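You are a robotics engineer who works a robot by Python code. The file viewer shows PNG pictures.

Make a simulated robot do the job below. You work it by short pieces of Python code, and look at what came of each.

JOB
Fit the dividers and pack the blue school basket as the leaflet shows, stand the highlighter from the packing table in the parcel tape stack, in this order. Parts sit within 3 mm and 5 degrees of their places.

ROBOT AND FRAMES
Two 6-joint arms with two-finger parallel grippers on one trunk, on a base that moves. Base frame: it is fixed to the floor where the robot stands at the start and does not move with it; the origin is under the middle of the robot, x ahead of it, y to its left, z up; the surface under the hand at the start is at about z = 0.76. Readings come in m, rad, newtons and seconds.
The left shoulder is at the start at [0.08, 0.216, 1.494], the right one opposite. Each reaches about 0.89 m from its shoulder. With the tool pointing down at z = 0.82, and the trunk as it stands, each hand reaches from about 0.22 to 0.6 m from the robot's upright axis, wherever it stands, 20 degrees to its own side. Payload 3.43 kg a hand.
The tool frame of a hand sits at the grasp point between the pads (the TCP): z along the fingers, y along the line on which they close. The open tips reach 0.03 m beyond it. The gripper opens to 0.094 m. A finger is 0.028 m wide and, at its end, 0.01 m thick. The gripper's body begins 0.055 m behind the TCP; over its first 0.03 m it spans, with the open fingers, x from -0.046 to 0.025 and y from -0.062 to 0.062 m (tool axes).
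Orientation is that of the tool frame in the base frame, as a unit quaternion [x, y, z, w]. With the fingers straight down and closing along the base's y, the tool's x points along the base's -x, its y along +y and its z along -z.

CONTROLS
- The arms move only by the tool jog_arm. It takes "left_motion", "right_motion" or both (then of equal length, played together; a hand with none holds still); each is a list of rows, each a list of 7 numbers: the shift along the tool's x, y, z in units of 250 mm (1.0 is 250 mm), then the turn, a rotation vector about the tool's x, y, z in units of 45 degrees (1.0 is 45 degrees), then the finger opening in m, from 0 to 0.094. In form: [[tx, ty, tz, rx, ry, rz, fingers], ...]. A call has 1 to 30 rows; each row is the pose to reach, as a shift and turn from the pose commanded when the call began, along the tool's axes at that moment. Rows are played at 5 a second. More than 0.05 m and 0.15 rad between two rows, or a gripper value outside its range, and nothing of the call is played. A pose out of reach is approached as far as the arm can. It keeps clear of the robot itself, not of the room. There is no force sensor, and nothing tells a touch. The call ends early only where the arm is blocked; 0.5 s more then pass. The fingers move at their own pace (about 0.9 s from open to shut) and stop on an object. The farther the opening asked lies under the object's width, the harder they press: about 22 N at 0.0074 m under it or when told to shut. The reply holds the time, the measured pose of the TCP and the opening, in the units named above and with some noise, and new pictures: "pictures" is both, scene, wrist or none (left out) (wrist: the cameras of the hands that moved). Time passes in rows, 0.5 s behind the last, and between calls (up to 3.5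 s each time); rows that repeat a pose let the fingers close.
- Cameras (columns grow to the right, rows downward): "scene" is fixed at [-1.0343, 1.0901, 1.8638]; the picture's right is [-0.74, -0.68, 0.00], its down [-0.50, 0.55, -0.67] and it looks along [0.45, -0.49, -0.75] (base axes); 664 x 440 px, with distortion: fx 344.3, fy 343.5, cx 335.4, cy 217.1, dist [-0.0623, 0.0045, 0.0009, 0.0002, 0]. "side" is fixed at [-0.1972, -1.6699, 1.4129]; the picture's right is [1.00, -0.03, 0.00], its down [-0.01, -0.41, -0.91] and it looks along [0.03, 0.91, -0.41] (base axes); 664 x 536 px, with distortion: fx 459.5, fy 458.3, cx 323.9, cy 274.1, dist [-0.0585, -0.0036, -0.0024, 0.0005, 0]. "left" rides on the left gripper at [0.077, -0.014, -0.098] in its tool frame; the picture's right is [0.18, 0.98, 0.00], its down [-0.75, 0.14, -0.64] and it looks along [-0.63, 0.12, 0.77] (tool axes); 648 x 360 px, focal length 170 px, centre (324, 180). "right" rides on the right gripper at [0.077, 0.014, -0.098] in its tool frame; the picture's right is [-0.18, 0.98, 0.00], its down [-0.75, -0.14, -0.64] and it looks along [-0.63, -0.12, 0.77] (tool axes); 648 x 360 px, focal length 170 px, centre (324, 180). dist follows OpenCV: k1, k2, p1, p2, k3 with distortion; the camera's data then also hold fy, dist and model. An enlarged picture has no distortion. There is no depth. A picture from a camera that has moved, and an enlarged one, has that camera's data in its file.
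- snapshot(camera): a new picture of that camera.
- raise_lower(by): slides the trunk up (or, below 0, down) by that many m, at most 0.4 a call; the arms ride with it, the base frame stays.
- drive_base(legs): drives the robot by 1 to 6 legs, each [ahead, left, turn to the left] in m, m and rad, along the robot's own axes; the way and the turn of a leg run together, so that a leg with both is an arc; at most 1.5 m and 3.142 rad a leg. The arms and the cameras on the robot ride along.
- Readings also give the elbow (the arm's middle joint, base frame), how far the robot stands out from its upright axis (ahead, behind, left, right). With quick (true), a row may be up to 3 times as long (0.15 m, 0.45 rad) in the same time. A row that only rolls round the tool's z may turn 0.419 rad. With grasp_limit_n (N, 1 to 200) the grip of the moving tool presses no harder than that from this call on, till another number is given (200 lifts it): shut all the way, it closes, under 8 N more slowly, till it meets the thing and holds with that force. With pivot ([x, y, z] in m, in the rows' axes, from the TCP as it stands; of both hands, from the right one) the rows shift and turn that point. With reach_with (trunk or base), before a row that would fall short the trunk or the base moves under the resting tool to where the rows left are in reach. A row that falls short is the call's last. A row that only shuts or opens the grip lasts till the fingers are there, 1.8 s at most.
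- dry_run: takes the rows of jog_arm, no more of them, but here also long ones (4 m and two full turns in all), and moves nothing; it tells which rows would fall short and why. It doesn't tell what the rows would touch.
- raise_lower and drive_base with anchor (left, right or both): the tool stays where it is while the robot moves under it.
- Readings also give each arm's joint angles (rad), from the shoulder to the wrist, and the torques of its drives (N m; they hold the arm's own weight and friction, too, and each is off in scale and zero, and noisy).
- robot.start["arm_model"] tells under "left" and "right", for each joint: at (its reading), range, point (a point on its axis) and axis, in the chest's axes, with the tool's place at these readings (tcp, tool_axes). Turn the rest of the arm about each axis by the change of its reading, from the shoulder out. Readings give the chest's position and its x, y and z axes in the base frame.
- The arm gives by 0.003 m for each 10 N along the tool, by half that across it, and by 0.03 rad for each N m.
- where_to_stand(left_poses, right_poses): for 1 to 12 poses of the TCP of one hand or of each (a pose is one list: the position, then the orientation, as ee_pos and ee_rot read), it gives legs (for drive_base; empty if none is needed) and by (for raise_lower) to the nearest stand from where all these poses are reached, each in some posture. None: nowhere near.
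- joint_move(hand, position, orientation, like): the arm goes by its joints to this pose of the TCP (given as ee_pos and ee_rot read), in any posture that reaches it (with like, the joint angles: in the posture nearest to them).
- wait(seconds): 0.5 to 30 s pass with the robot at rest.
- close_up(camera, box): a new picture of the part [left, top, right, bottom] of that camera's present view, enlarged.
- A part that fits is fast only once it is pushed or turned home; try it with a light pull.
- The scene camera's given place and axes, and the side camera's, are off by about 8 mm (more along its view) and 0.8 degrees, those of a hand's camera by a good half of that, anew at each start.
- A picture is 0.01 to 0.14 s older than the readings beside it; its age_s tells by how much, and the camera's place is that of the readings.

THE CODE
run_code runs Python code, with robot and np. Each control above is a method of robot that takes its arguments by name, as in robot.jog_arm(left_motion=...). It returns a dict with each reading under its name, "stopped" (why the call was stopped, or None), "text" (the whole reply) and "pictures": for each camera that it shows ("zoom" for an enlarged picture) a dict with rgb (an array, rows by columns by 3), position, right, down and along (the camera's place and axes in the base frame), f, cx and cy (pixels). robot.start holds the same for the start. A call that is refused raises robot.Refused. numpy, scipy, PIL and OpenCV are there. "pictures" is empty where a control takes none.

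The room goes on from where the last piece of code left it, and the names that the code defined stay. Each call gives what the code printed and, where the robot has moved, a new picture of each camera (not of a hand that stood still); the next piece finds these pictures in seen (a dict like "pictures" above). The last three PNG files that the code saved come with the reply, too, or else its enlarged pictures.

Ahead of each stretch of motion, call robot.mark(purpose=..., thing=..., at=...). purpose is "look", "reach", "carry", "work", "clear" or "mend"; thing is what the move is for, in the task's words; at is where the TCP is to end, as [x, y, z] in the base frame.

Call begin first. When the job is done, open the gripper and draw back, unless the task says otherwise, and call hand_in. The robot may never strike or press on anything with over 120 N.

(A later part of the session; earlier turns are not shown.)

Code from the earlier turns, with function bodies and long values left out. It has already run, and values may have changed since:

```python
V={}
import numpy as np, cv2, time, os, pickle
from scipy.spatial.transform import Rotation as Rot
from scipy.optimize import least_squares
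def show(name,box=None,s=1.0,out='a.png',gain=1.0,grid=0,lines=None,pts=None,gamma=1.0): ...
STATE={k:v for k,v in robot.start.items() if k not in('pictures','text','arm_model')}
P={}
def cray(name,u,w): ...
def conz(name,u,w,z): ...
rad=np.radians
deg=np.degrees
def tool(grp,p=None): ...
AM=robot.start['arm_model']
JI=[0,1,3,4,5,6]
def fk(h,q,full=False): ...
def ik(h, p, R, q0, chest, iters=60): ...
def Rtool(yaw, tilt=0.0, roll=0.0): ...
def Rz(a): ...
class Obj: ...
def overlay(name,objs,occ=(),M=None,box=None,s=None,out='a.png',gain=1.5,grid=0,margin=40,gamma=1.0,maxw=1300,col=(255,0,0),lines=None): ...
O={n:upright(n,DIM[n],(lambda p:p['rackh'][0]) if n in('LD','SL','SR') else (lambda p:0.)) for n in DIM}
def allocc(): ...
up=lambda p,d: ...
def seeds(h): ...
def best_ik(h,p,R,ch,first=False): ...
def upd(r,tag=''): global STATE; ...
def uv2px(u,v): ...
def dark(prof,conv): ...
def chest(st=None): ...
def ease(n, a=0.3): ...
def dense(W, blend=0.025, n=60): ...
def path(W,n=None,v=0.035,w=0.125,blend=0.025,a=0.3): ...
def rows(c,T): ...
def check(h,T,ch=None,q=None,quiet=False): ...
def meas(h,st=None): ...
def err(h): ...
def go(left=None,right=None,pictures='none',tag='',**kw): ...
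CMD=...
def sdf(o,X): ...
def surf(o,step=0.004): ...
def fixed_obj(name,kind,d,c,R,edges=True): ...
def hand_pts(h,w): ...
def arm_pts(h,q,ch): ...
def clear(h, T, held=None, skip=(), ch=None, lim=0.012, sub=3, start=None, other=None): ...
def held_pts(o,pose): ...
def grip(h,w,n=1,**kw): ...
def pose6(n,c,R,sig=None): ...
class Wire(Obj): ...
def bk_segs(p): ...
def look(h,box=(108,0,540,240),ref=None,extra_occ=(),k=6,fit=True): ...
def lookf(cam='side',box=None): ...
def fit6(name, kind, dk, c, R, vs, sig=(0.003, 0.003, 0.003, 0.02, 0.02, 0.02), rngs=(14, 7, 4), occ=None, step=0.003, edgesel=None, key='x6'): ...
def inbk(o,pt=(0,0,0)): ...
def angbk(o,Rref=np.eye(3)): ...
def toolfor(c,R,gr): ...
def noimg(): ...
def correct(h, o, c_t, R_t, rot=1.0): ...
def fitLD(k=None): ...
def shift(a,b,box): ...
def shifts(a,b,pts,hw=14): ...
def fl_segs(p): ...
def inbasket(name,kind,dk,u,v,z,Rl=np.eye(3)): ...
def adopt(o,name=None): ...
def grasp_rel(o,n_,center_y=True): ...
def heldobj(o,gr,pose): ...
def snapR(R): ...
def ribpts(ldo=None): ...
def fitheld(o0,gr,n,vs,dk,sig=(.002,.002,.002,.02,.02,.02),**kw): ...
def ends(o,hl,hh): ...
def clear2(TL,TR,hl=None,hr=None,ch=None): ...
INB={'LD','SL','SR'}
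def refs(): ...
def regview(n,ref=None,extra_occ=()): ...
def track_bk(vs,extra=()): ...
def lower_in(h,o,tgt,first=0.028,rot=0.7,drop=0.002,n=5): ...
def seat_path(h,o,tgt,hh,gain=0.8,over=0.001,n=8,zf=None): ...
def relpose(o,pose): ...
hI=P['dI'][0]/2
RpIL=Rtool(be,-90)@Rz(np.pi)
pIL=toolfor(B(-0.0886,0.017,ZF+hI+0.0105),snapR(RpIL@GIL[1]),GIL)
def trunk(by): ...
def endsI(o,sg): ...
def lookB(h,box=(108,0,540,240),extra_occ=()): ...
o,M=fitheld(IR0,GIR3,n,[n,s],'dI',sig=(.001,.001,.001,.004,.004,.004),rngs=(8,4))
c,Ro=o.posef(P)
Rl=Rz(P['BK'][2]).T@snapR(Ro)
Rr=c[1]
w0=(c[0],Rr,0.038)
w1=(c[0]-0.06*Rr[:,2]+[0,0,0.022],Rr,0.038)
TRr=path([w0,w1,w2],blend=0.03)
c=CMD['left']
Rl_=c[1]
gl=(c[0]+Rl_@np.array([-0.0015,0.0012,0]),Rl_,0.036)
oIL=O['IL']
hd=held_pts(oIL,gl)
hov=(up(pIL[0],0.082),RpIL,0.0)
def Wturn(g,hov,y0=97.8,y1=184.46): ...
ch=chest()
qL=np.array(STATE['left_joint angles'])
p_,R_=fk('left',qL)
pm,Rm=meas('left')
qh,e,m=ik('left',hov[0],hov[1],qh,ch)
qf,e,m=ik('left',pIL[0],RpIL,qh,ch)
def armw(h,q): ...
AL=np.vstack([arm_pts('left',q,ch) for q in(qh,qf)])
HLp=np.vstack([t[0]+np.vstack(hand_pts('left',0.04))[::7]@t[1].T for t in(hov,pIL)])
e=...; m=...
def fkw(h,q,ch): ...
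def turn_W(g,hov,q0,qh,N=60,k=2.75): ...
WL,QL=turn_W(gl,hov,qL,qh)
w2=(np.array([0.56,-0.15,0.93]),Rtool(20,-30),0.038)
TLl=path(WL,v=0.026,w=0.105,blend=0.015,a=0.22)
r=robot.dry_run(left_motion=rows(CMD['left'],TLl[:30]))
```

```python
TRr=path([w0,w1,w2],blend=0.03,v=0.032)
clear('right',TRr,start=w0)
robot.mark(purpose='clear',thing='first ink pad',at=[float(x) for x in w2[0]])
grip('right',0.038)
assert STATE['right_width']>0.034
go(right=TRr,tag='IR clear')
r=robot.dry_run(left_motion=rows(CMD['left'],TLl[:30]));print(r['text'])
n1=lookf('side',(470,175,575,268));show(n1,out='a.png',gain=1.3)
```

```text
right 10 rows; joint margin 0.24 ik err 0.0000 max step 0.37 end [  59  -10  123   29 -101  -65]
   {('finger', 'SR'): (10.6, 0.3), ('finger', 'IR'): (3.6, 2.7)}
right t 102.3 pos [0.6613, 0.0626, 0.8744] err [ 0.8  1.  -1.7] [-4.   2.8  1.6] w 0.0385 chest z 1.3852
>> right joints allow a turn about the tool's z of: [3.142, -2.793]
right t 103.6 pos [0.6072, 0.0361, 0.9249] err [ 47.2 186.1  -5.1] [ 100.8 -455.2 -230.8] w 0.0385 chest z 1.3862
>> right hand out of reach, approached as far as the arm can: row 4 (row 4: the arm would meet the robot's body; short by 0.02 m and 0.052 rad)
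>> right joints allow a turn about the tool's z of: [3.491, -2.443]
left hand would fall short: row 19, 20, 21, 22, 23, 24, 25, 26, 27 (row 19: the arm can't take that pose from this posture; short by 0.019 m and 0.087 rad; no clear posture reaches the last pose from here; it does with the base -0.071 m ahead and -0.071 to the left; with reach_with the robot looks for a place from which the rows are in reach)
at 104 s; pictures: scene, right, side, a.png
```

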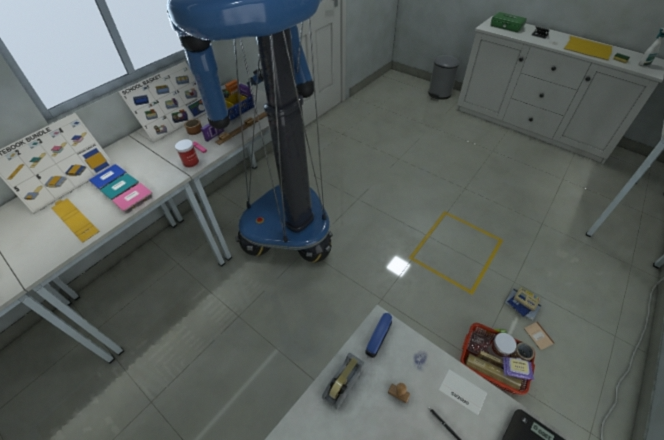

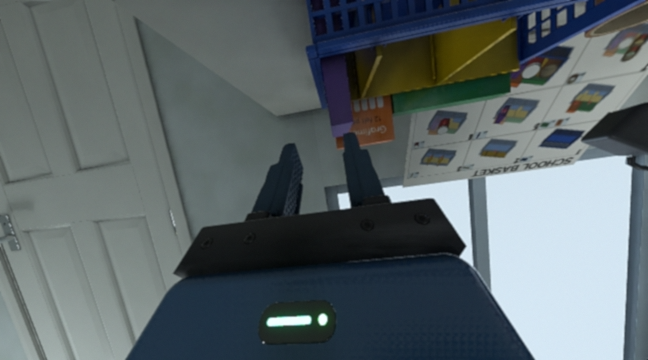

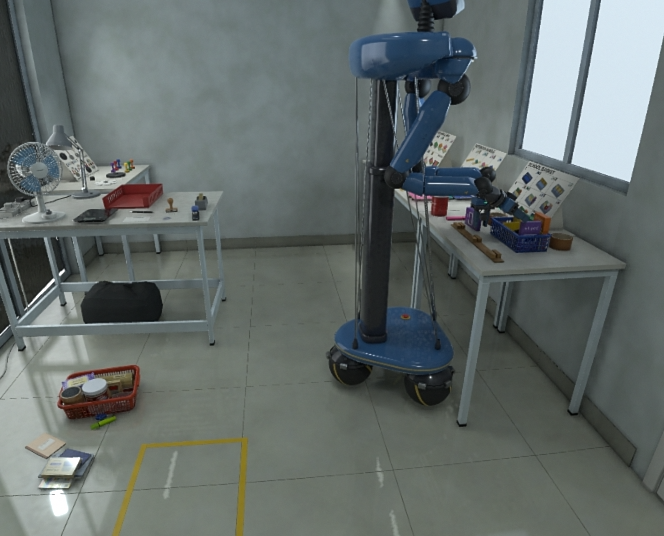

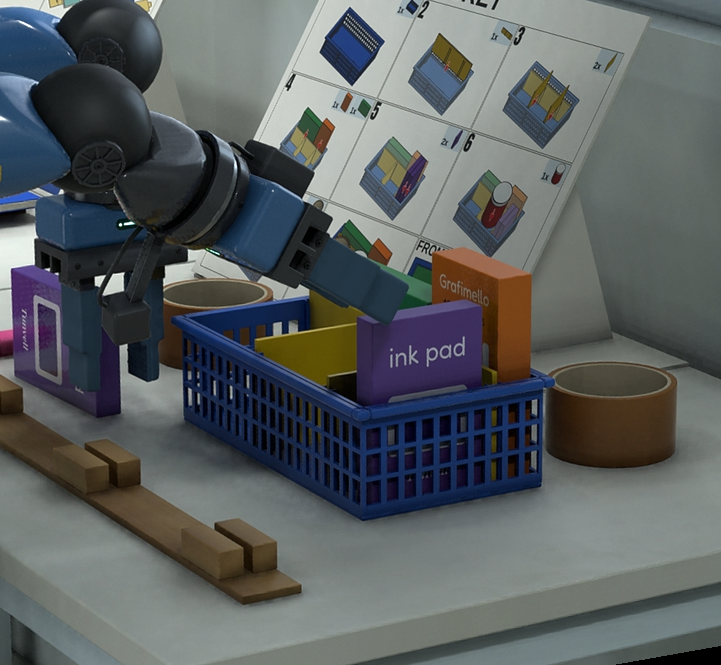

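```python
pm,Rm=meas('right');CMD['right']=(pm,Rm,0.038);print(deg(np.array(STATE['right_joint angles'])).round(0))
w2=(np.array([0.72,-0.27,0.93]),Rtool(0,-30),0.038)
TRr=path([CMD['right'],(np.array([0.66,-0.03,0.94]),Rtool(3,-48),0.038),w2],blend=0.04,v=0.036)
clear('right',TRr)
print(np.array([deg(q[JI]) for q in check('right',TRr,quiet=True)]).round(0))
print(robot.dry_run(right_motion=rows(CMD['right'],TRr))['text'])
n=len(TLl);print(robot.dry_run(left_motion=rows(CMD['left'],TLl),right_motion=rows(CMD['right'],TRr+[TRr[-1]]*(n-len(TRr))))['text'])
noimg()
```

```text
[ 15. -35.   0. 127.  23. -38. -28.]
right 10 rows; joint margin 0.36 ik err 0.0000 max step 0.17 end [ 49  15  93  21 -86 -42]
   {}
[[ 18. -33. 127.  23. -43. -29.]
 [ 22. -28. 127.  22. -51. -29.]
 [ 27. -21. 125.  22. -60. -29.]
 [ 33. -15. 122.  23. -68. -32.]
 [ 38. -10. 118.  24. -74. -35.]
 [ 42.  -4. 114.  24. -78. -37.]
 [ 45.   2. 108.  23. -82. -38.]
 [ 47.   8. 101.  22. -84. -40.]
 [ 49.  13.  96.  21. -85. -41.]
 [ 49.  15.  93.  21. -86. -42.]]
right hand would fall short: row 1, 2, 3, 4, 5, 6, 7, 8, 9, 10 (row 1: the arm would meet the robot's body; short by 0.016 m and 0.035 rad; another posture of the arm reaches the last pose; with reach_with the robot looks for a place from which the rows are in reach)
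left hand would fall short: row 19, 20, 21, 22, 23, 24, 25, 26, 27 (row 19: the arm can't take that pose from this posture; short by 0.019 m and 0.087 rad; no clear posture reaches the last pose from here; it does with the base -0.071 m ahead and -0.071 to the left; with reach_with the robot looks for a place from which the rows are in reach)
right hand would fall short: row 1, 2, 3, 4, 5, 6, 7, 8, 9, 10, 11, 12, 13, 14, 15, 16, 17, 18, 19, 20, 21, 22, 23, 24, 25, 26, 27 (row 1: the arm would meet the robot's body; short by 0.016 m and 0.035 rad; another posture of the arm reaches the last pose; with reach_with the robot looks for a place from which the rows are in reach)
at 104 s; pictures: scene, side, none.png
```

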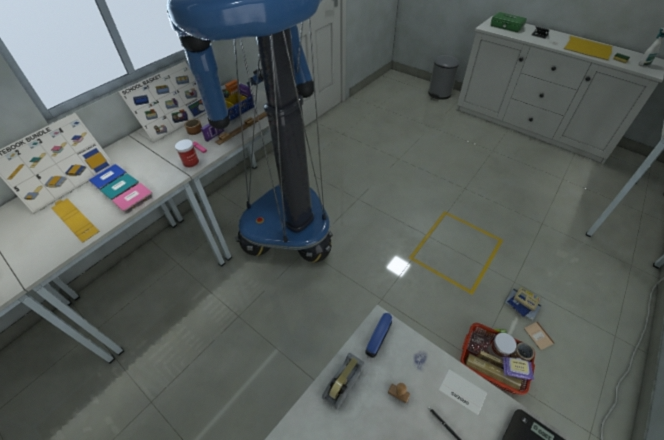

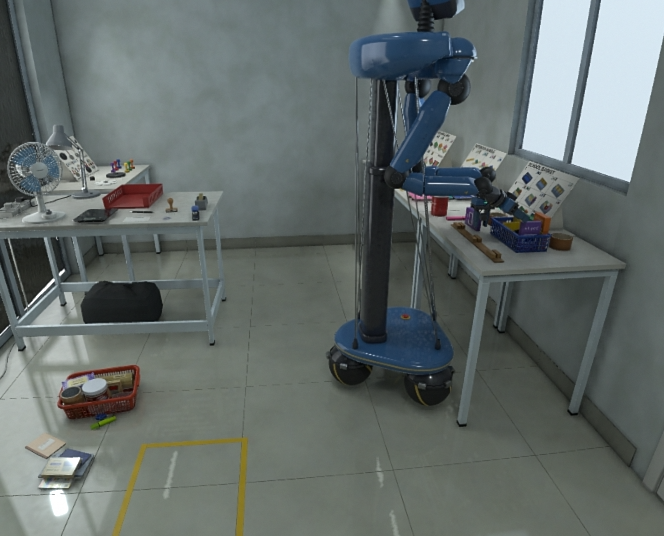

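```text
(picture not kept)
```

```python
qR=np.array(STATE['right_joint angles'])
W=[CMD['right'],(np.array([0.635,0.03,0.94]),Rtool(3,-42),0.038),(np.array([0.69,-0.05,0.94]),Rtool(0,-33),0.038),w2]
TRr=path(W,blend=0.04,v=0.036)
clear('right',TRr,lim=0.03)
print(np.array([deg(q[JI]) for q in check('right',TRr,quiet=True)]).round(0))
print(robot.dry_run(right_motion=rows(CMD['right'],TRr))['text'])
def dry(TL=None,TR=None):
    n=max(len(T) for T in(TL,TR) if T);a={}
    for h,T in(('left',TL),('right',TR)):
        if T: a[h+'_motion']=rows(CMD[h],T+[T[-1]]*(n-len(T)))
    return robot.dry_run(**a)['text']
for dp in(-1.5,-1,-.6,-.3,-.15,0,.15,.3,.6,1,1.5):
    T=[(p,R@Rot.from_rotvec([0,rad(dp),0]).as_matrix(),w) if 15<=i<=21 else (p,R,w) for i,(p,R,w) in enumerate(TLl)]
    print(dp,dry(T,TRr)[:260])
noimg()
```

```text
right 12 rows; joint margin 0.31 ik err 0.0000 max step 0.24 end [ 49  15  93  21 -86 -42]
   {('finger', 'IR'): (14.5, 1.3)}
[[ 14. -34. 128.  18. -42. -23.]
 [ 12. -30. 129.  12. -51. -15.]
 [ 14. -23. 129.   9. -65. -13.]
 [ 19. -16. 126.   9. -74. -15.]
 [ 23. -10. 122.  11. -80. -18.]
 [ 29.  -6. 118.  13. -83. -22.]
 [ 34.  -2. 115.  15. -84. -27.]
 [ 39.   2. 110.  17. -85. -31.]
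 [ 43.   6. 105.  19. -86. -35.]
 [ 46.  10.  99.  20. -86. -39.]
 [ 48.  13.  95.  20. -86. -41.]
 [ 49.  15.  93.  21. -86. -42.]]
every row is in reach
-1.5 left hand would fall short: row 19, 20, 21, 22, 23, 24, 25, 26, 27 (row 19: the arm can't take that pose from this posture; short by 0.022 m and 0.105 rad; no clear posture reaches the last pose from here; it does with the base -0.071 m ahead and -0.071 to the
-1 left hand would fall short: row 19, 20, 21, 22, 23, 24, 25, 26, 27 (row 19: the arm can't take that pose from this posture; short by 0.02 m and 0.087 rad; no clear posture reaches the last pose from here; it does with the base -0.071 m ahead and -0.071 to the 
-0.6 left hand would fall short: row 19, 20, 21, 22, 23, 24, 25, 26, 27 (row 19: the arm can't take that pose from this posture; short by 0.02 m and 0.087 rad; no clear posture reaches the last pose from here; it does with the base -0.071 m ahead and -0.071 to the 
-0.3 left hand would fall short: row 19, 20, 21, 22, 23, 24, 25, 26, 27 (row 19: the arm can't take that pose from this posture; short by 0.02 m and 0.087 rad; no clear posture reaches the last pose from here; it does with the base -0.071 m ahead and -0.071 to the 
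-0.15 left hand would fall short: row 19, 20, 21, 22, 23, 24, 25, 26, 27 (row 19: the arm can't take that pose from this posture; short by 0.02 m and 0.087 rad; no clear posture reaches the last pose from here; it does with the base -0.071 m ahead and -0.071 to the 
0 left hand would fall short: row 19, 20, 21, 22, 23, 24, 25, 26, 27 (row 19: the arm can't take that pose from this posture; short by 0.019 m and 0.087 rad; no clear posture reaches the last pose from here; it does with the base -0.071 m ahead and -0.071 to the
0.15 left hand would fall short: row 22, 23, 24, 25, 26, 27 (row 22: the arm would meet the robot's body; short by 0.017 m and 0.105 rad; no clear posture reaches the last pose from here; it does with the base -0.071 m ahead and -0.071 to the left; with reach_with 
0.3 left hand would fall short: row 22, 23, 24, 25, 26, 27 (row 22: the arm would meet the robot's body; short by 0.017 m and 0.105 rad; no clear posture reaches the last pose from here; it does with the base -0.071 m ahead and -0.071 to the left; with reach_with 
0.6 left hand would fall short: row 22, 23, 24, 25, 26, 27 (row 22: the arm would meet the robot's body; short by 0.017 m and 0.105 rad; no clear posture reaches the last pose from here; it does with the base -0.071 m ahead and -0.071 to the left; with reach_with 
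1 left hand would fall short: row 22, 23, 24, 25, 26, 27 (row 22: the arm would meet the robot's body; short by 0.017 m and 0.105 rad; no clear posture reaches the last pose from here; it does with the base -0.071 m ahead and -0.071 to the left; with reach_with 
1.5 left hand would fall short: row 19, 22, 23, 24, 25, 26, 27 (row 19: the arm can't take that pose from this posture; short by 0.02 m and 0.087 rad; no clear posture reaches the last pose from here; it does with the base -0.071 m ahead and -0.071 to the left; wi
at 104 s; pictures: scene, side, none.png
```

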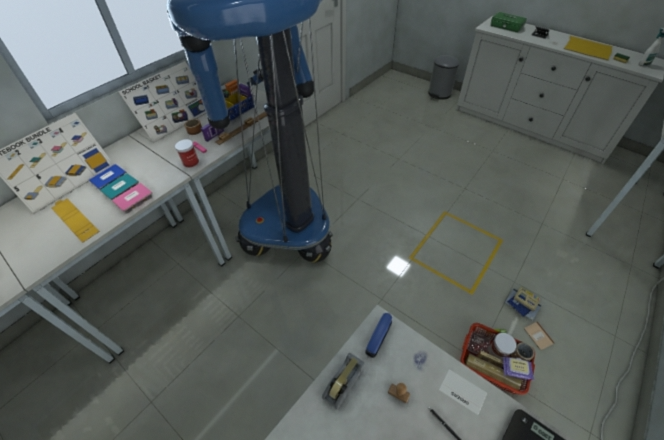

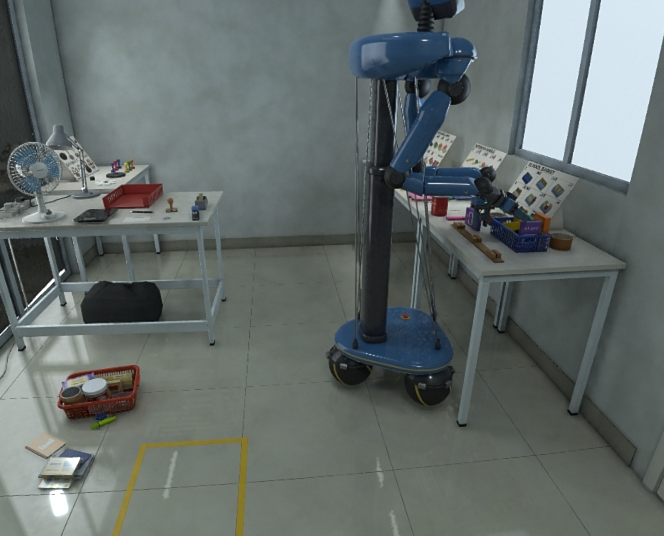

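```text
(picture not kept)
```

```python
robot.mark(purpose='clear',thing='first ink pad',at=[float(x) for x in w2[0]])
go(right=TRr,tag='IR clear2')
for dp in(0,.15,.3,.55,.8,1,1.3):
    T=[(p,R@Rot.from_rotvec([0,rad(dp),0]).as_matrix(),w) if 15<=i<=21 else (p,R,w) for i,(p,R,w) in enumerate(TLl)]
    print(dp,dry(T)[:400])
noimg()
```

```text
right t 106.5 pos [0.7145, -0.2702, 0.9317] err [-5.5 -0.2  1.7] [-3.9 -2.2 -1. ] w 0.0385 chest z 1.3851
>> right joints allow a turn about the tool's z of: [3.665, -2.269]
0 left hand would fall short: row 19, 20, 21, 22, 23, 24, 25, 26, 27 (row 19: the arm can't take that pose from this posture; short by 0.019 m and 0.087 rad; no clear posture reaches the last pose from here; it does with the base -0.071 m ahead and -0.071 to the left; with reach_with the robot looks for a place from which the rows are in reach)
0.15 left hand would fall short: row 22, 23, 24, 25, 26, 27 (row 22: the arm would meet the robot's body; short by 0.017 m and 0.105 rad; no clear posture reaches the last pose from here; it does with the base -0.071 m ahead and -0.071 to the left; with reach_with the robot looks for a place from which the rows are in reach)
0.3 left hand would fall short: row 22, 23, 24, 25, 26, 27 (row 22: the arm would meet the robot's body; short by 0.017 m and 0.105 rad; no clear posture reaches the last pose from here; it does with the base -0.071 m ahead and -0.071 to the left; with reach_with the robot looks for a place from which the rows are in reach)
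0.55 left hand would fall short: row 22, 23, 24, 25, 26, 27 (row 22: the arm would meet the robot's body; short by 0.017 m and 0.105 rad; no clear posture reaches the last pose from here; it does with the base -0.071 m ahead and -0.071 to the left; with reach_with the robot looks for a place from which the rows are in reach)
0.8 left hand would fall short: row 22, 23, 24, 25, 26, 27 (row 22: the arm would meet the robot's body; short by 0.017 m and 0.105 rad; no clear posture reaches the last pose from here; it does with the base -0.071 m ahead and -0.071 to the left; with reach_with the robot looks for a place from which the rows are in reach)
1 left hand would fall short: row 22, 23, 24, 25, 26, 27 (row 22: the arm would meet the robot's body; short by 0.017 m and 0.105 rad; no clear posture reaches the last pose from here; it does with the base -0.071 m ahead and -0.071 to the left; with reach_with the robot looks for a place from which the rows are in reach)
1.3 left hand would fall short: row 22, 23, 24, 25, 26, 27 (row 22: the arm would meet the robot's body; short by 0.017 m and 0.105 rad; no clear posture reaches the last pose from here; it does with the base -0.071 m ahead and -0.071 to the left; with reach_with the robot looks for a place from which the rows are in reach)
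at 106 s; pictures: scene, right, side, none.png
```

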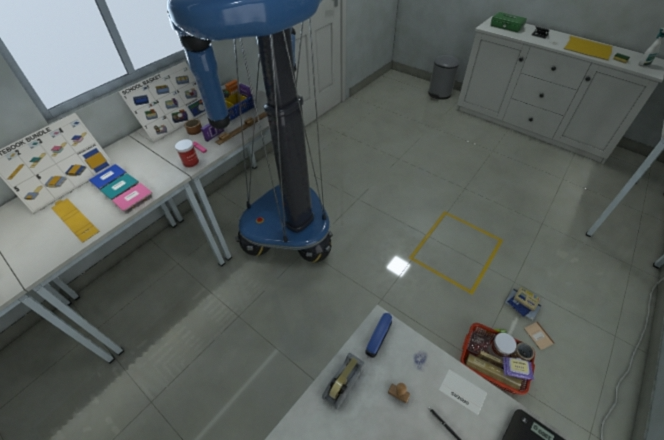

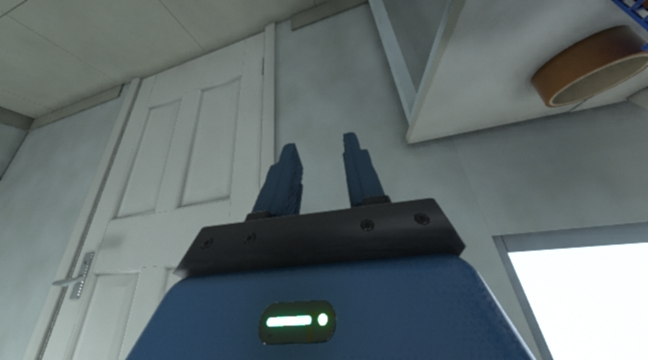

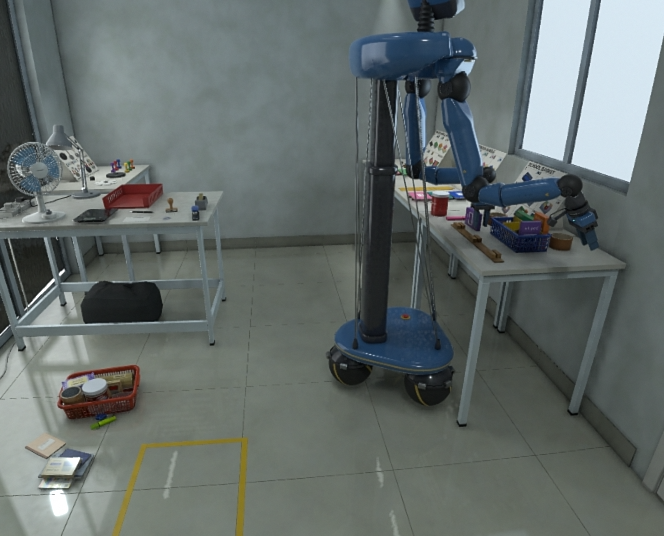

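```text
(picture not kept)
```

```python
pm,Rm=meas('right');CMD['right']=(pm+[0,0,0.0005],CMD['right'][1],0.038)
print(STATE['stands out'],STATE['robot x, y, heading'])
hd_=chest()[3]
def shifted(T,a,l):
    d=Rz(hd_)@np.array([a,l,0]);return [(p-d,R,w) for p,R,w in T]
def plan_IL(a,l,dp=0.55,g=None):
    # plan in the present frame, as if the base were shifted by (a,l)
    g=g or gl;g2,h2,f2=shifted([g,hov,(pIL[0],RpIL,0.0)],a,l);ch=chest()
    q0=ik('left',g2[0],g2[1],qL,ch)[0];qh2=ik('left',h2[0],h2[1],qh,ch)[0]
    W,Q=turn_W(g2,h2,q0,qh2);T=path(W,v=0.028,w=0.115,blend=0.015,a=0.22)
    return T,Q,f2
for a,l in((0,-.08),(0,-.12),(0,-.16),(-.02,-.08),(-.02,-.12),(-.04,-.04),(-.04,-.08),(-.04,-.12),(-.06,-.04),(-.06,-.08)):
    T,Q,f2=plan_IL(a,l);Qs=np.array(check('left',T,q=Q[0],quiet=True));i0=int(np.argmin(np.abs(Qs[:,5])))
    out=None
    for dp in(0.55,0.2,0.9,-0.2):
        T2=[(p,R@Rot.from_rotvec([0,rad(dp),0]).as_matrix(),w) if abs(i-i0)<=3 else (p,R,w) for i,(p,R,w) in enumerate(T)]+[f2]
        t=dry(T2)
        if 'posture;' not in t: break
    print(a,l,len(T2),deg(Q[-1][JI]).round(0),dp,t[:150])
n1=lookf('side',(310,290,500,440));show(n1,out='a.png',gain=1.5,grid=100)
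n2=lookf('scene',(215,120,350,280));show(n2,out='b.png',gain=1.5,grid=100)
```

```text
[0.497, 0.366, 0.34, 0.61] [0.2029, 0.2472, 0.079]
0 -0.08 26 [-65.   3.  87.  90.  65.  90.] 0.55 left hand would fall short: row 22, 23, 24, 25, 26 (row 22: the arm would meet the robot's body; short by 0.006 m and 0.035 rad; no clear posture reac
0 -0.12 26 [-62.  -3.  93.  90.  62.  90.] 0.55 left hand would fall short: row 24, 25, 26 (row 24: the arm would meet the robot's body; short by 0.012 m and 0.07 rad; no clear posture reaches the l
0 -0.16 26 [-59.  -8.  99.  90.  58.  90.] 0.55 left hand would fall short: row 14, 15, 16, 17 (row 14: the arm would meet the robot's body; short by 0.007 m and 0.052 rad; another posture of the ar
-0.02 -0.08 26 [-62.   4.  85.  90.  62.  91.] 0.55 left hand would fall short: row 23, 24, 25, 26 (row 23: the arm would meet the robot's body; short by 0.012 m and 0.07 rad; no clear posture reaches t
-0.02 -0.12 26 [-59.  -1.  91.  90.  59.  90.] 0.55 left hand would fall short: row 26 (row 26: the arm would meet the robot's body; short by 0.02 m and 0.0 rad; the last pose is in reach with the trunk
-0.04 -0.04 26 [-63.  12.  75.  89.  62.  93.] 0.55 left hand would fall short: row 23, 24, 25, 26 (row 23: the arm would meet the robot's body; short by 0.017 m and 0.087 rad; no clear posture reaches 
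-0.04 -0.08 26 [-60.   6.  83.  89.  60.  91.] 0.55 left hand would fall short: row 24, 25, 26 (row 24: the arm would meet the robot's body; short by 0.008 m and 0.052 rad; no clear posture reaches the 
-0.04 -0.12 26 [-57.   0.  90.  90.  56.  90.] 0.55 left hand would fall short: row 26 (row 26: the arm would meet the robot's body; short by 0.006 m and 0.0 rad; another posture of the arm reaches the 
-0.06 -0.04 26 [-60.  14.  73.  88.  60.  94.] 0.55 left hand would fall short: row 23, 24, 25, 26 (row 23: the arm would meet the robot's body; short by 0.019 m and 0.105 rad; no clear posture reaches 
-0.06 -0.08 26 [-57.   8.  81.  89.  57.  92.] 0.55 left hand would fall short: row 25, 26 (row 25: the arm would meet the robot's body; short by 0.006 m and 0.035 rad; no clear posture reaches the last
at 106 s; pictures: scene, side, a.png, b.png
```

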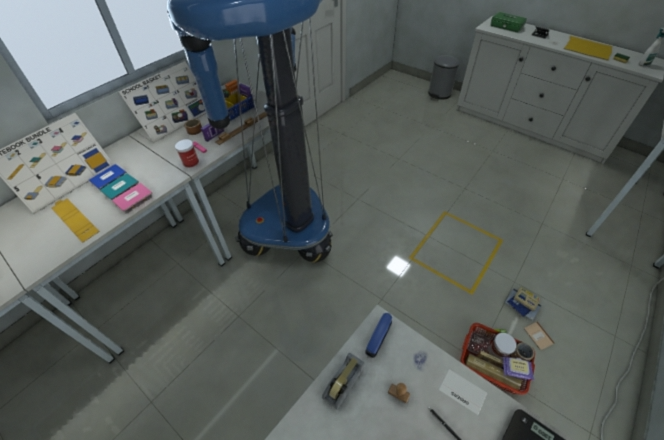

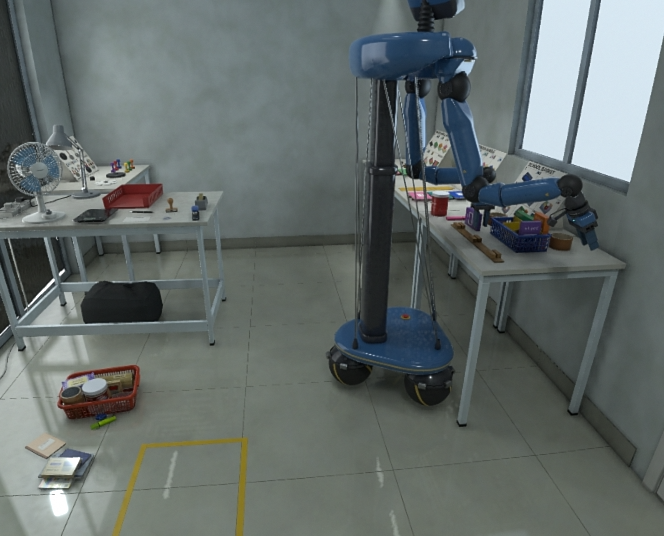

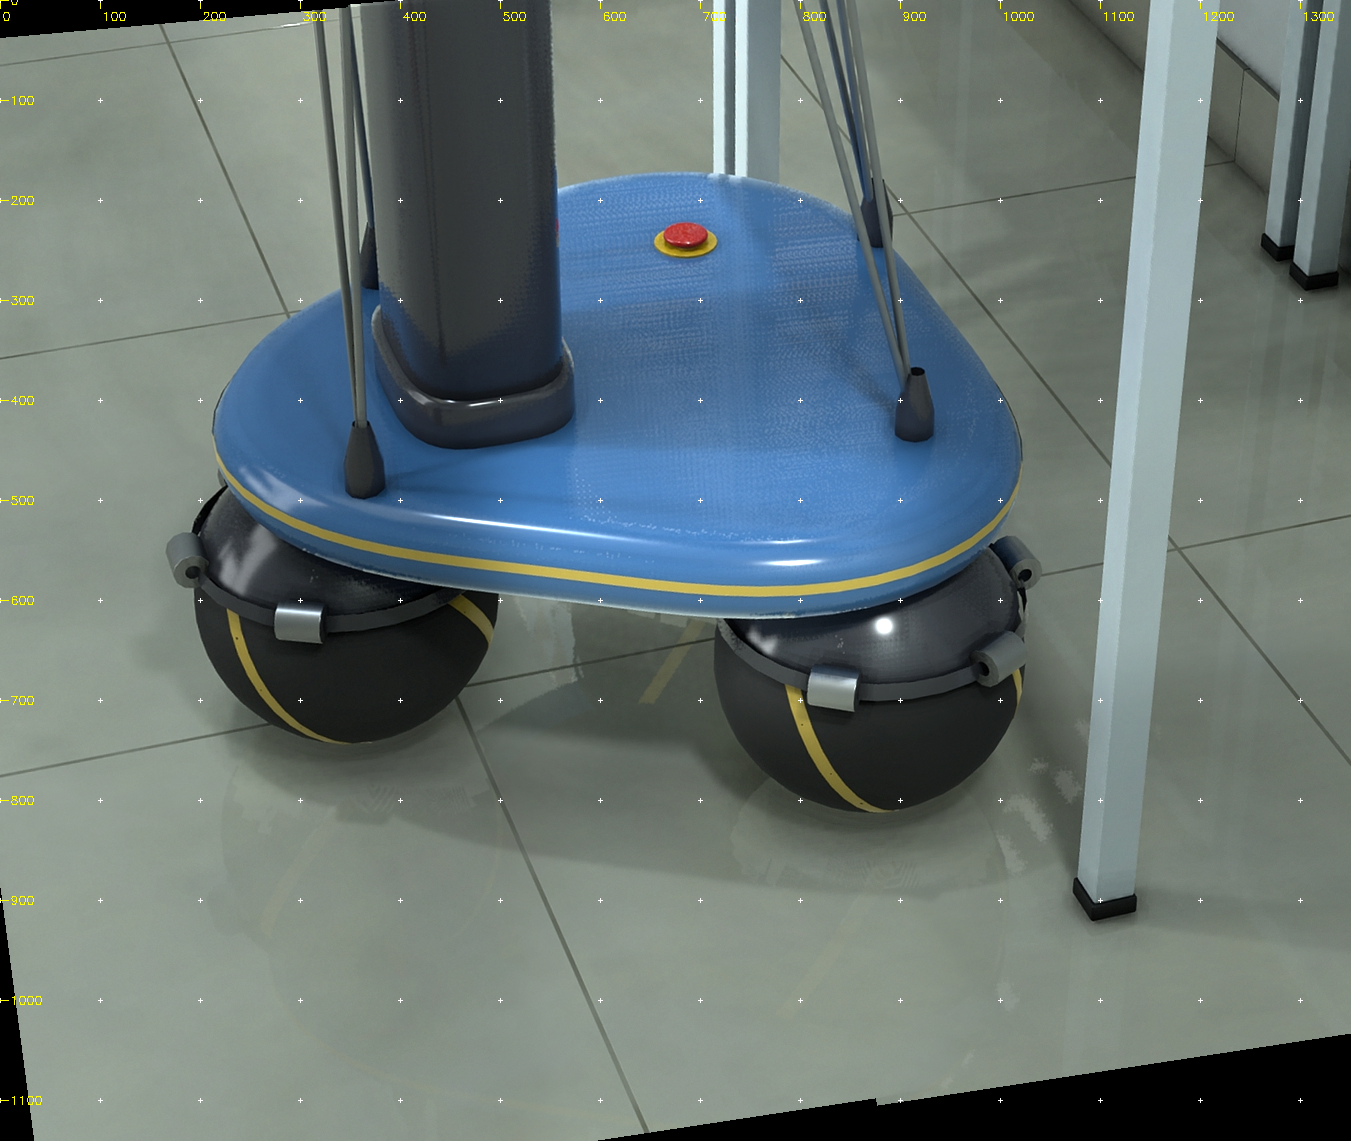

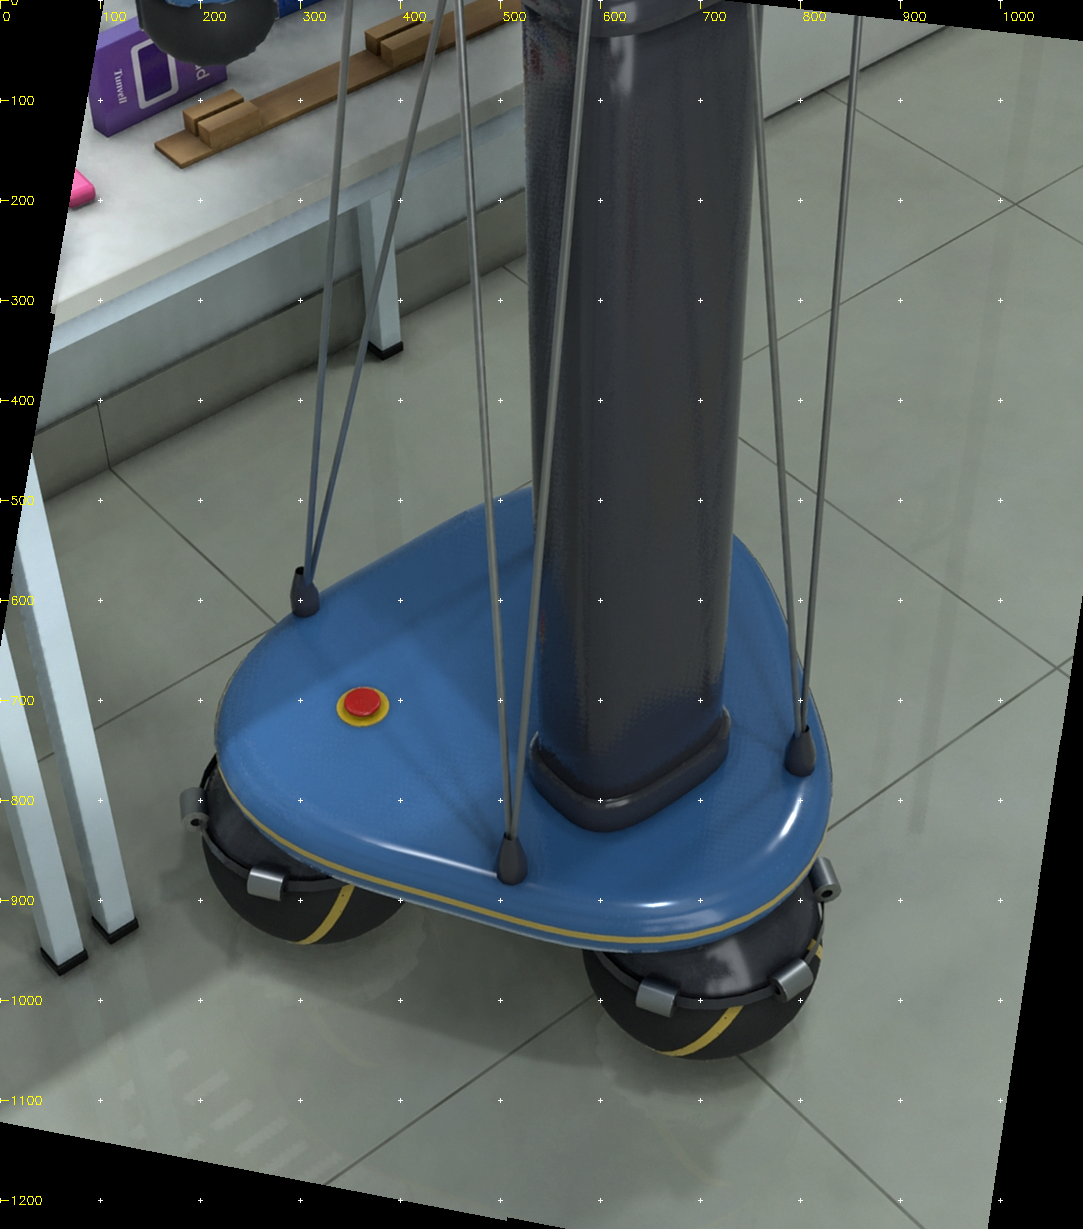

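```python
print('leg corners',[conz(n1,*p,0.0).round(3) for p in((1074,897),(1091,920),(1137,910))])
o_,d_=cray(n1,869,657);f_=V[n1]['f']
for r in(0.09,0.10,0.11,0.12):
    c=o_+d_*(r-o_[2])/d_[2];print(r,c.round(3),'app radius',round(156/f_*np.linalg.norm(c-o_),4), (Rz(-0.083)@(c-[0.2025,0.25,0])).round(3))
print(chest())
def shifted(T,a,l,t=0.0,dz=0.0):
    ch=chest();b=np.array([ch[0],ch[1],0]);Q=Rz(-t);d=Rz(ch[3])@np.array([a,l,dz])
    return [(b+Q@(p-b-d),Q@R,w) for p,R,w in T]
def plan_IL(a,l,t=0.0,g=None):
    g=g or gl;g2,h2,f2=shifted([g,hov,(pIL[0],RpIL,0.0)],a,l,t);ch=chest()
    q0=ik('left',g2[0],g2[1],qL,ch)[0];qh2=ik('left',h2[0],h2[1],qh,ch)[0]
    W,Q=turn_W(g2,h2,q0,qh2);T=path(W,v=0.028,w=0.115,blend=0.015,a=0.22)
    return T,Q,f2
for a,l,t in((-.05,-.13,0),(-.06,-.12,0),(-.04,-.14,0),(-.03,-.15,0),(-.02,-.16,0),(-.08,-.10,0),(-.07,-.13,0),(-.04,-.08,-.2),(-.02,-.10,-.2),(-.04,-.04,-.3),(0,-.08,-.3),(0,0,-.5)):
    T,Q,f2=plan_IL(a,l,t);Qs=np.array(check('left',T,q=Q[0],quiet=True));i0=int(np.argmin(np.abs(Qs[:,5])))
    for dp in(0.55,0.2,0.9,-0.2):
        T2=[(p,R@Rot.from_rotvec([0,rad(dp),0]).as_matrix(),w) if abs(i-i0)<=3 else (p,R,w) for i,(p,R,w) in enumerate(T)]+[(up(f2[0],-0.008),f2[1],0)]
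        tx=dry(T2)
        if 'posture;' not in tx: break
    print(a,l,t,len(T2),deg(Q[-1][JI]).round(0),dp,tx[:150])
noimg()
```

```text
leg corners [array([ 0.435, -0.092,  0.   ]), array([ 0.438, -0.118,  0.   ]), array([ 0.472, -0.115,  0.   ])]
0.09 [0.337 0.094 0.09 ] app radius 0.1118 [ 0.121 -0.167  0.09 ]
0.1 [0.333 0.08  0.1  ] app radius 0.111 [ 0.116 -0.18   0.1  ]
0.11 [0.329 0.067 0.11 ] app radius 0.1101 [ 0.111 -0.193  0.11 ]
0.12 [0.325 0.054 0.12 ] app radius 0.1093 [ 0.106 -0.206  0.12 ]
(0.2015, 0.2509, 1.3851, np.float64(0.08349833320699383))
-0.05 -0.13 0 26 [-54.   0.  90.  90.  54.  90.] 0.55 every row is in reach
-0.06 -0.12 0 26 [-54.   2.  87.  90.  54.  90.] 0.55 every row is in reach
-0.04 -0.14 0 26 [-55.  -2.  92.  90.  54.  90.] 0.55 every row is in reach
-0.03 -0.15 0 26 [-55.  -4.  95.  90.  55.  90.] 0.55 every row is in reach
-0.02 -0.16 0 27 [-56.  -7.  97.  90.  55.  90.] 0.55 every row is in reach
-0.08 -0.1 0 26 [-53.   7.  82.  89.  53.  92.] 0.55 every row is in reach
-0.07 -0.13 0 26 [-52.   2.  88.  90.  52.  90.] 0.55 every row is in reach
-0.04 -0.08 -0.2 26 [-53.  -0.  90.  90.  64.  90.] 0.55 left hand would fall short: row 14 (row 14: the arm would meet the robot's body; short by 0.012 m and 0.087 rad; another posture of the arm reaches th
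-0.02 -0.1 -0.2 26 [-54.  -4.  95.  90.  65.  90.] 0.55 left hand would fall short: row 12, 13, 14, 15, 16, 17, 18, 19, 20, 21, 22, 23, 24, 25, 26 (row 12: the arm would meet the robot's body; short by 0.01
-0.04 -0.04 -0.3 25 [-51.   3.  87.  90.  68.  90.] 0.55 left hand would fall short: row 12, 13, 14, 15 (row 12: the arm would meet the robot's body; short by 0.008 m and 0.07 rad; another posture of the arm
0 -0.08 -0.3 26 [-55.  -5.  96.  90.  72.  90.] 0.55 left hand would fall short: row 10, 11, 12, 13, 14, 15, 16, 17, 18, 19, 20, 21, 22, 23, 24, 25, 26 (row 10: the arm would meet the robot's body; short
0 0 -0.5 25 [-51.   1.  89.  90.  80.  90.] 0.55 left hand would fall short: row 8, 9, 10, 11, 12, 13, 14, 15, 16, 17, 18, 19, 20, 21, 22, 23, 24, 25 (row 8: the arm would meet the robot's body; shor
at 106 s; pictures: scene, side, none.png
```

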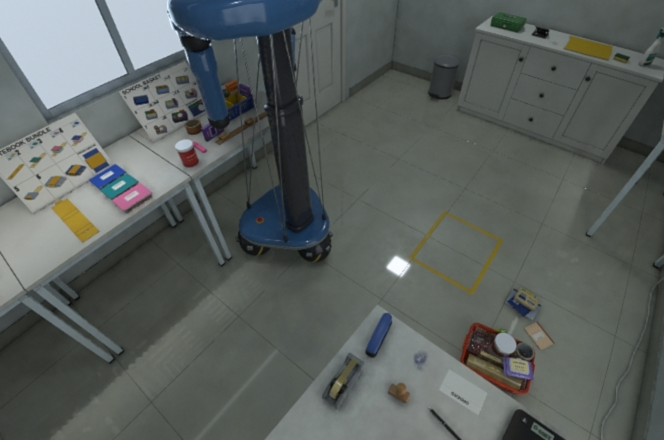

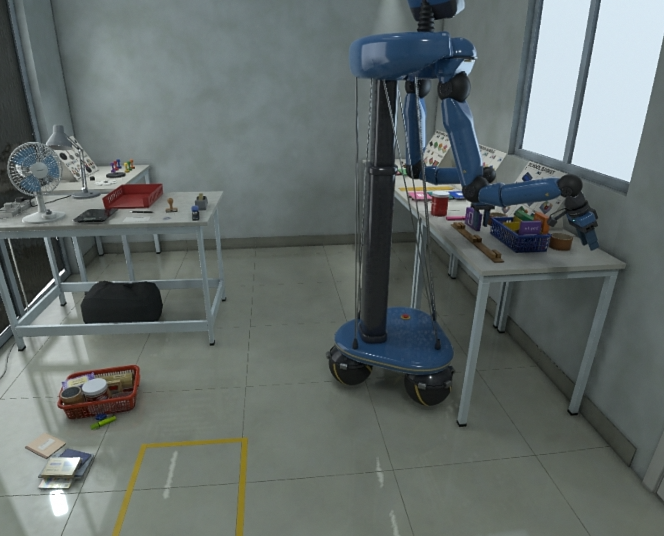

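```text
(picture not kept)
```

```python
nl=look('left',box=(108,60,540,240),fit=False)
regview(nl,ref=refs()+[O['TL']])
cI,RI=O['IL'].posef(P)
oI,M=fit6('IL','box','dI',cI,RI,[nl],sig=(.002,.002,.0003,.001,.001,.01),rngs=(8,5,3),occ=[x for x in allocc() if x.name!='IL'])
print('in tool',(relpose(oI,tool(nl))[0]*1000).round(1),'\n',relpose(oI,tool(nl))[1].round(3),err('left'))
overlay(nl,[oI],M=M,out='a.png',gain=2.0,margin=200)
```

```text
L73 cam-vs-ee [ 0.9 -1.7 -1.2] [ 0.3 -1.6 -0.6]
L73 pts 249 med px 0.45 vw [-0.1 -0.1  0.4  4.8  0.1 -0.1] tool-cmd [ 0.7 -1.   0.5] [ 4.8  2.1 -1.7]
IL [('L73', 97, 0.23)] shift [-0.4  0.   0.1 -0.5 -0.4  1.1] sd [0.1 0.1 0.2 0.7 0.9 1.1]
in tool [-69.5   1.4  16.4] 
 [[-1.     0.003 -0.005]
 [ 0.003  1.     0.002]
 [ 0.005  0.002 -1.   ]] (array([0.3, 0. , 0.7]), array([-0.2,  2.8, -1.3]))
at 106 s; pictures: a.png
```

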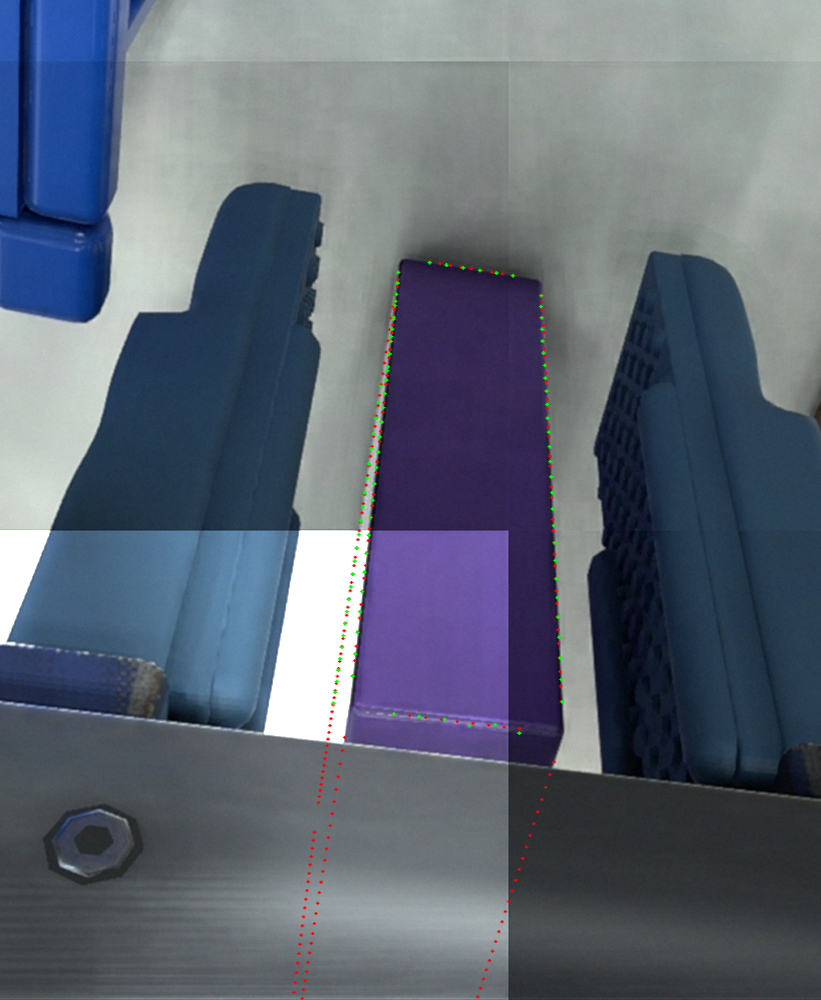

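```python
c=CMD['left'];gl=(c[0]+c[1]@np.array([-0.0012,0.0011,0]),c[1],0.036)
robot.mark(purpose='reach',thing='second ink pad',at=[float(x) for x in gl[0]])
go(left=[gl,(gl[0],gl[1],0.0),(gl[0],gl[1],0.0)],tag='IL close')
print(STATE['left_width'])
assert 0.0215<STATE['left_width']<0.0245
T=path([CMD['left'],(up(gl[0],0.05),gl[1],0.0)],n=7,a=0.5)
robot.mark(purpose='carry',thing='second ink pad',at=[float(x) for x in pIL[0]])
go(left=T,tag='IL lift')
nl2=look('left',box=(108,60,540,240),fit=False);regview(nl2,ref=refs()+[O['TL']])
IL0=O.pop('IL');gr=relpose(oI,tool(nl));gr=(gr[0]+[0.0012,-0.0014,0],gr[1])
s1=lookf('side',(455,175,560,268))
oI2,M=fitheld(IL0,gr,nl2,[nl2],'dI',sig=(.002,.001,.002,.01,.03,.02),rngs=(10,5,3))
print(relpose(oI2,tool(nl2))[1].round(3))
overlay(nl2,[oI2],M=[M[0]],out='a.png',gain=2.0,margin=200);overlay(s1,[oI2],out='b.png',gain=1.5,margin=150)
```

```text
left t 107.6 pos [0.565, 0.3185, 0.8174] err [ 1.4 -1.8  1.3] [-0.   0.  -1.3] w 0.0231 chest z 1.3851
>> left joints allow a turn about the tool's z of: [5.061, -0.698]
0.0231
left t 109.4 pos [0.5654, 0.3195, 0.8655] err [ 1.8 -0.8 -0.6] [-1.5  1.3 -1.3] w 0.0231 chest z 1.3851
>> left joints allow a turn about the tool's z of: [5.061, -0.698]
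L74 cam-vs-ee [ 0.4 -0.  -0.1] [ 0.8 -1.3  0.5]
L74 pts 303 med px 0.49 vw [-0.6 -1.1  0.5  3.   1.6 -0.4] tool-cmd [ 1.3 -1.9 -0.2] [ 1.9  2.3 -1.5]
IL [('L74', 48, 0.62)] shift [ 2.2  0.9 -2.7 -9.1 11.4  0.8] sd [0.6 0.6 1.  1.6 5.1 9.2]
  in tool [-70.5   0.9  19.1] was [-68.3  -0.   16.4] centre uvz [222.9 112.4  87.1] ang [-0.54  0.78  3.5 ]
[[-1.     0.004 -0.016]
 [ 0.003  1.     0.011]
 [ 0.016  0.011 -1.   ]]
at 109 s; pictures: scene, left, side, a.png, b.png
```

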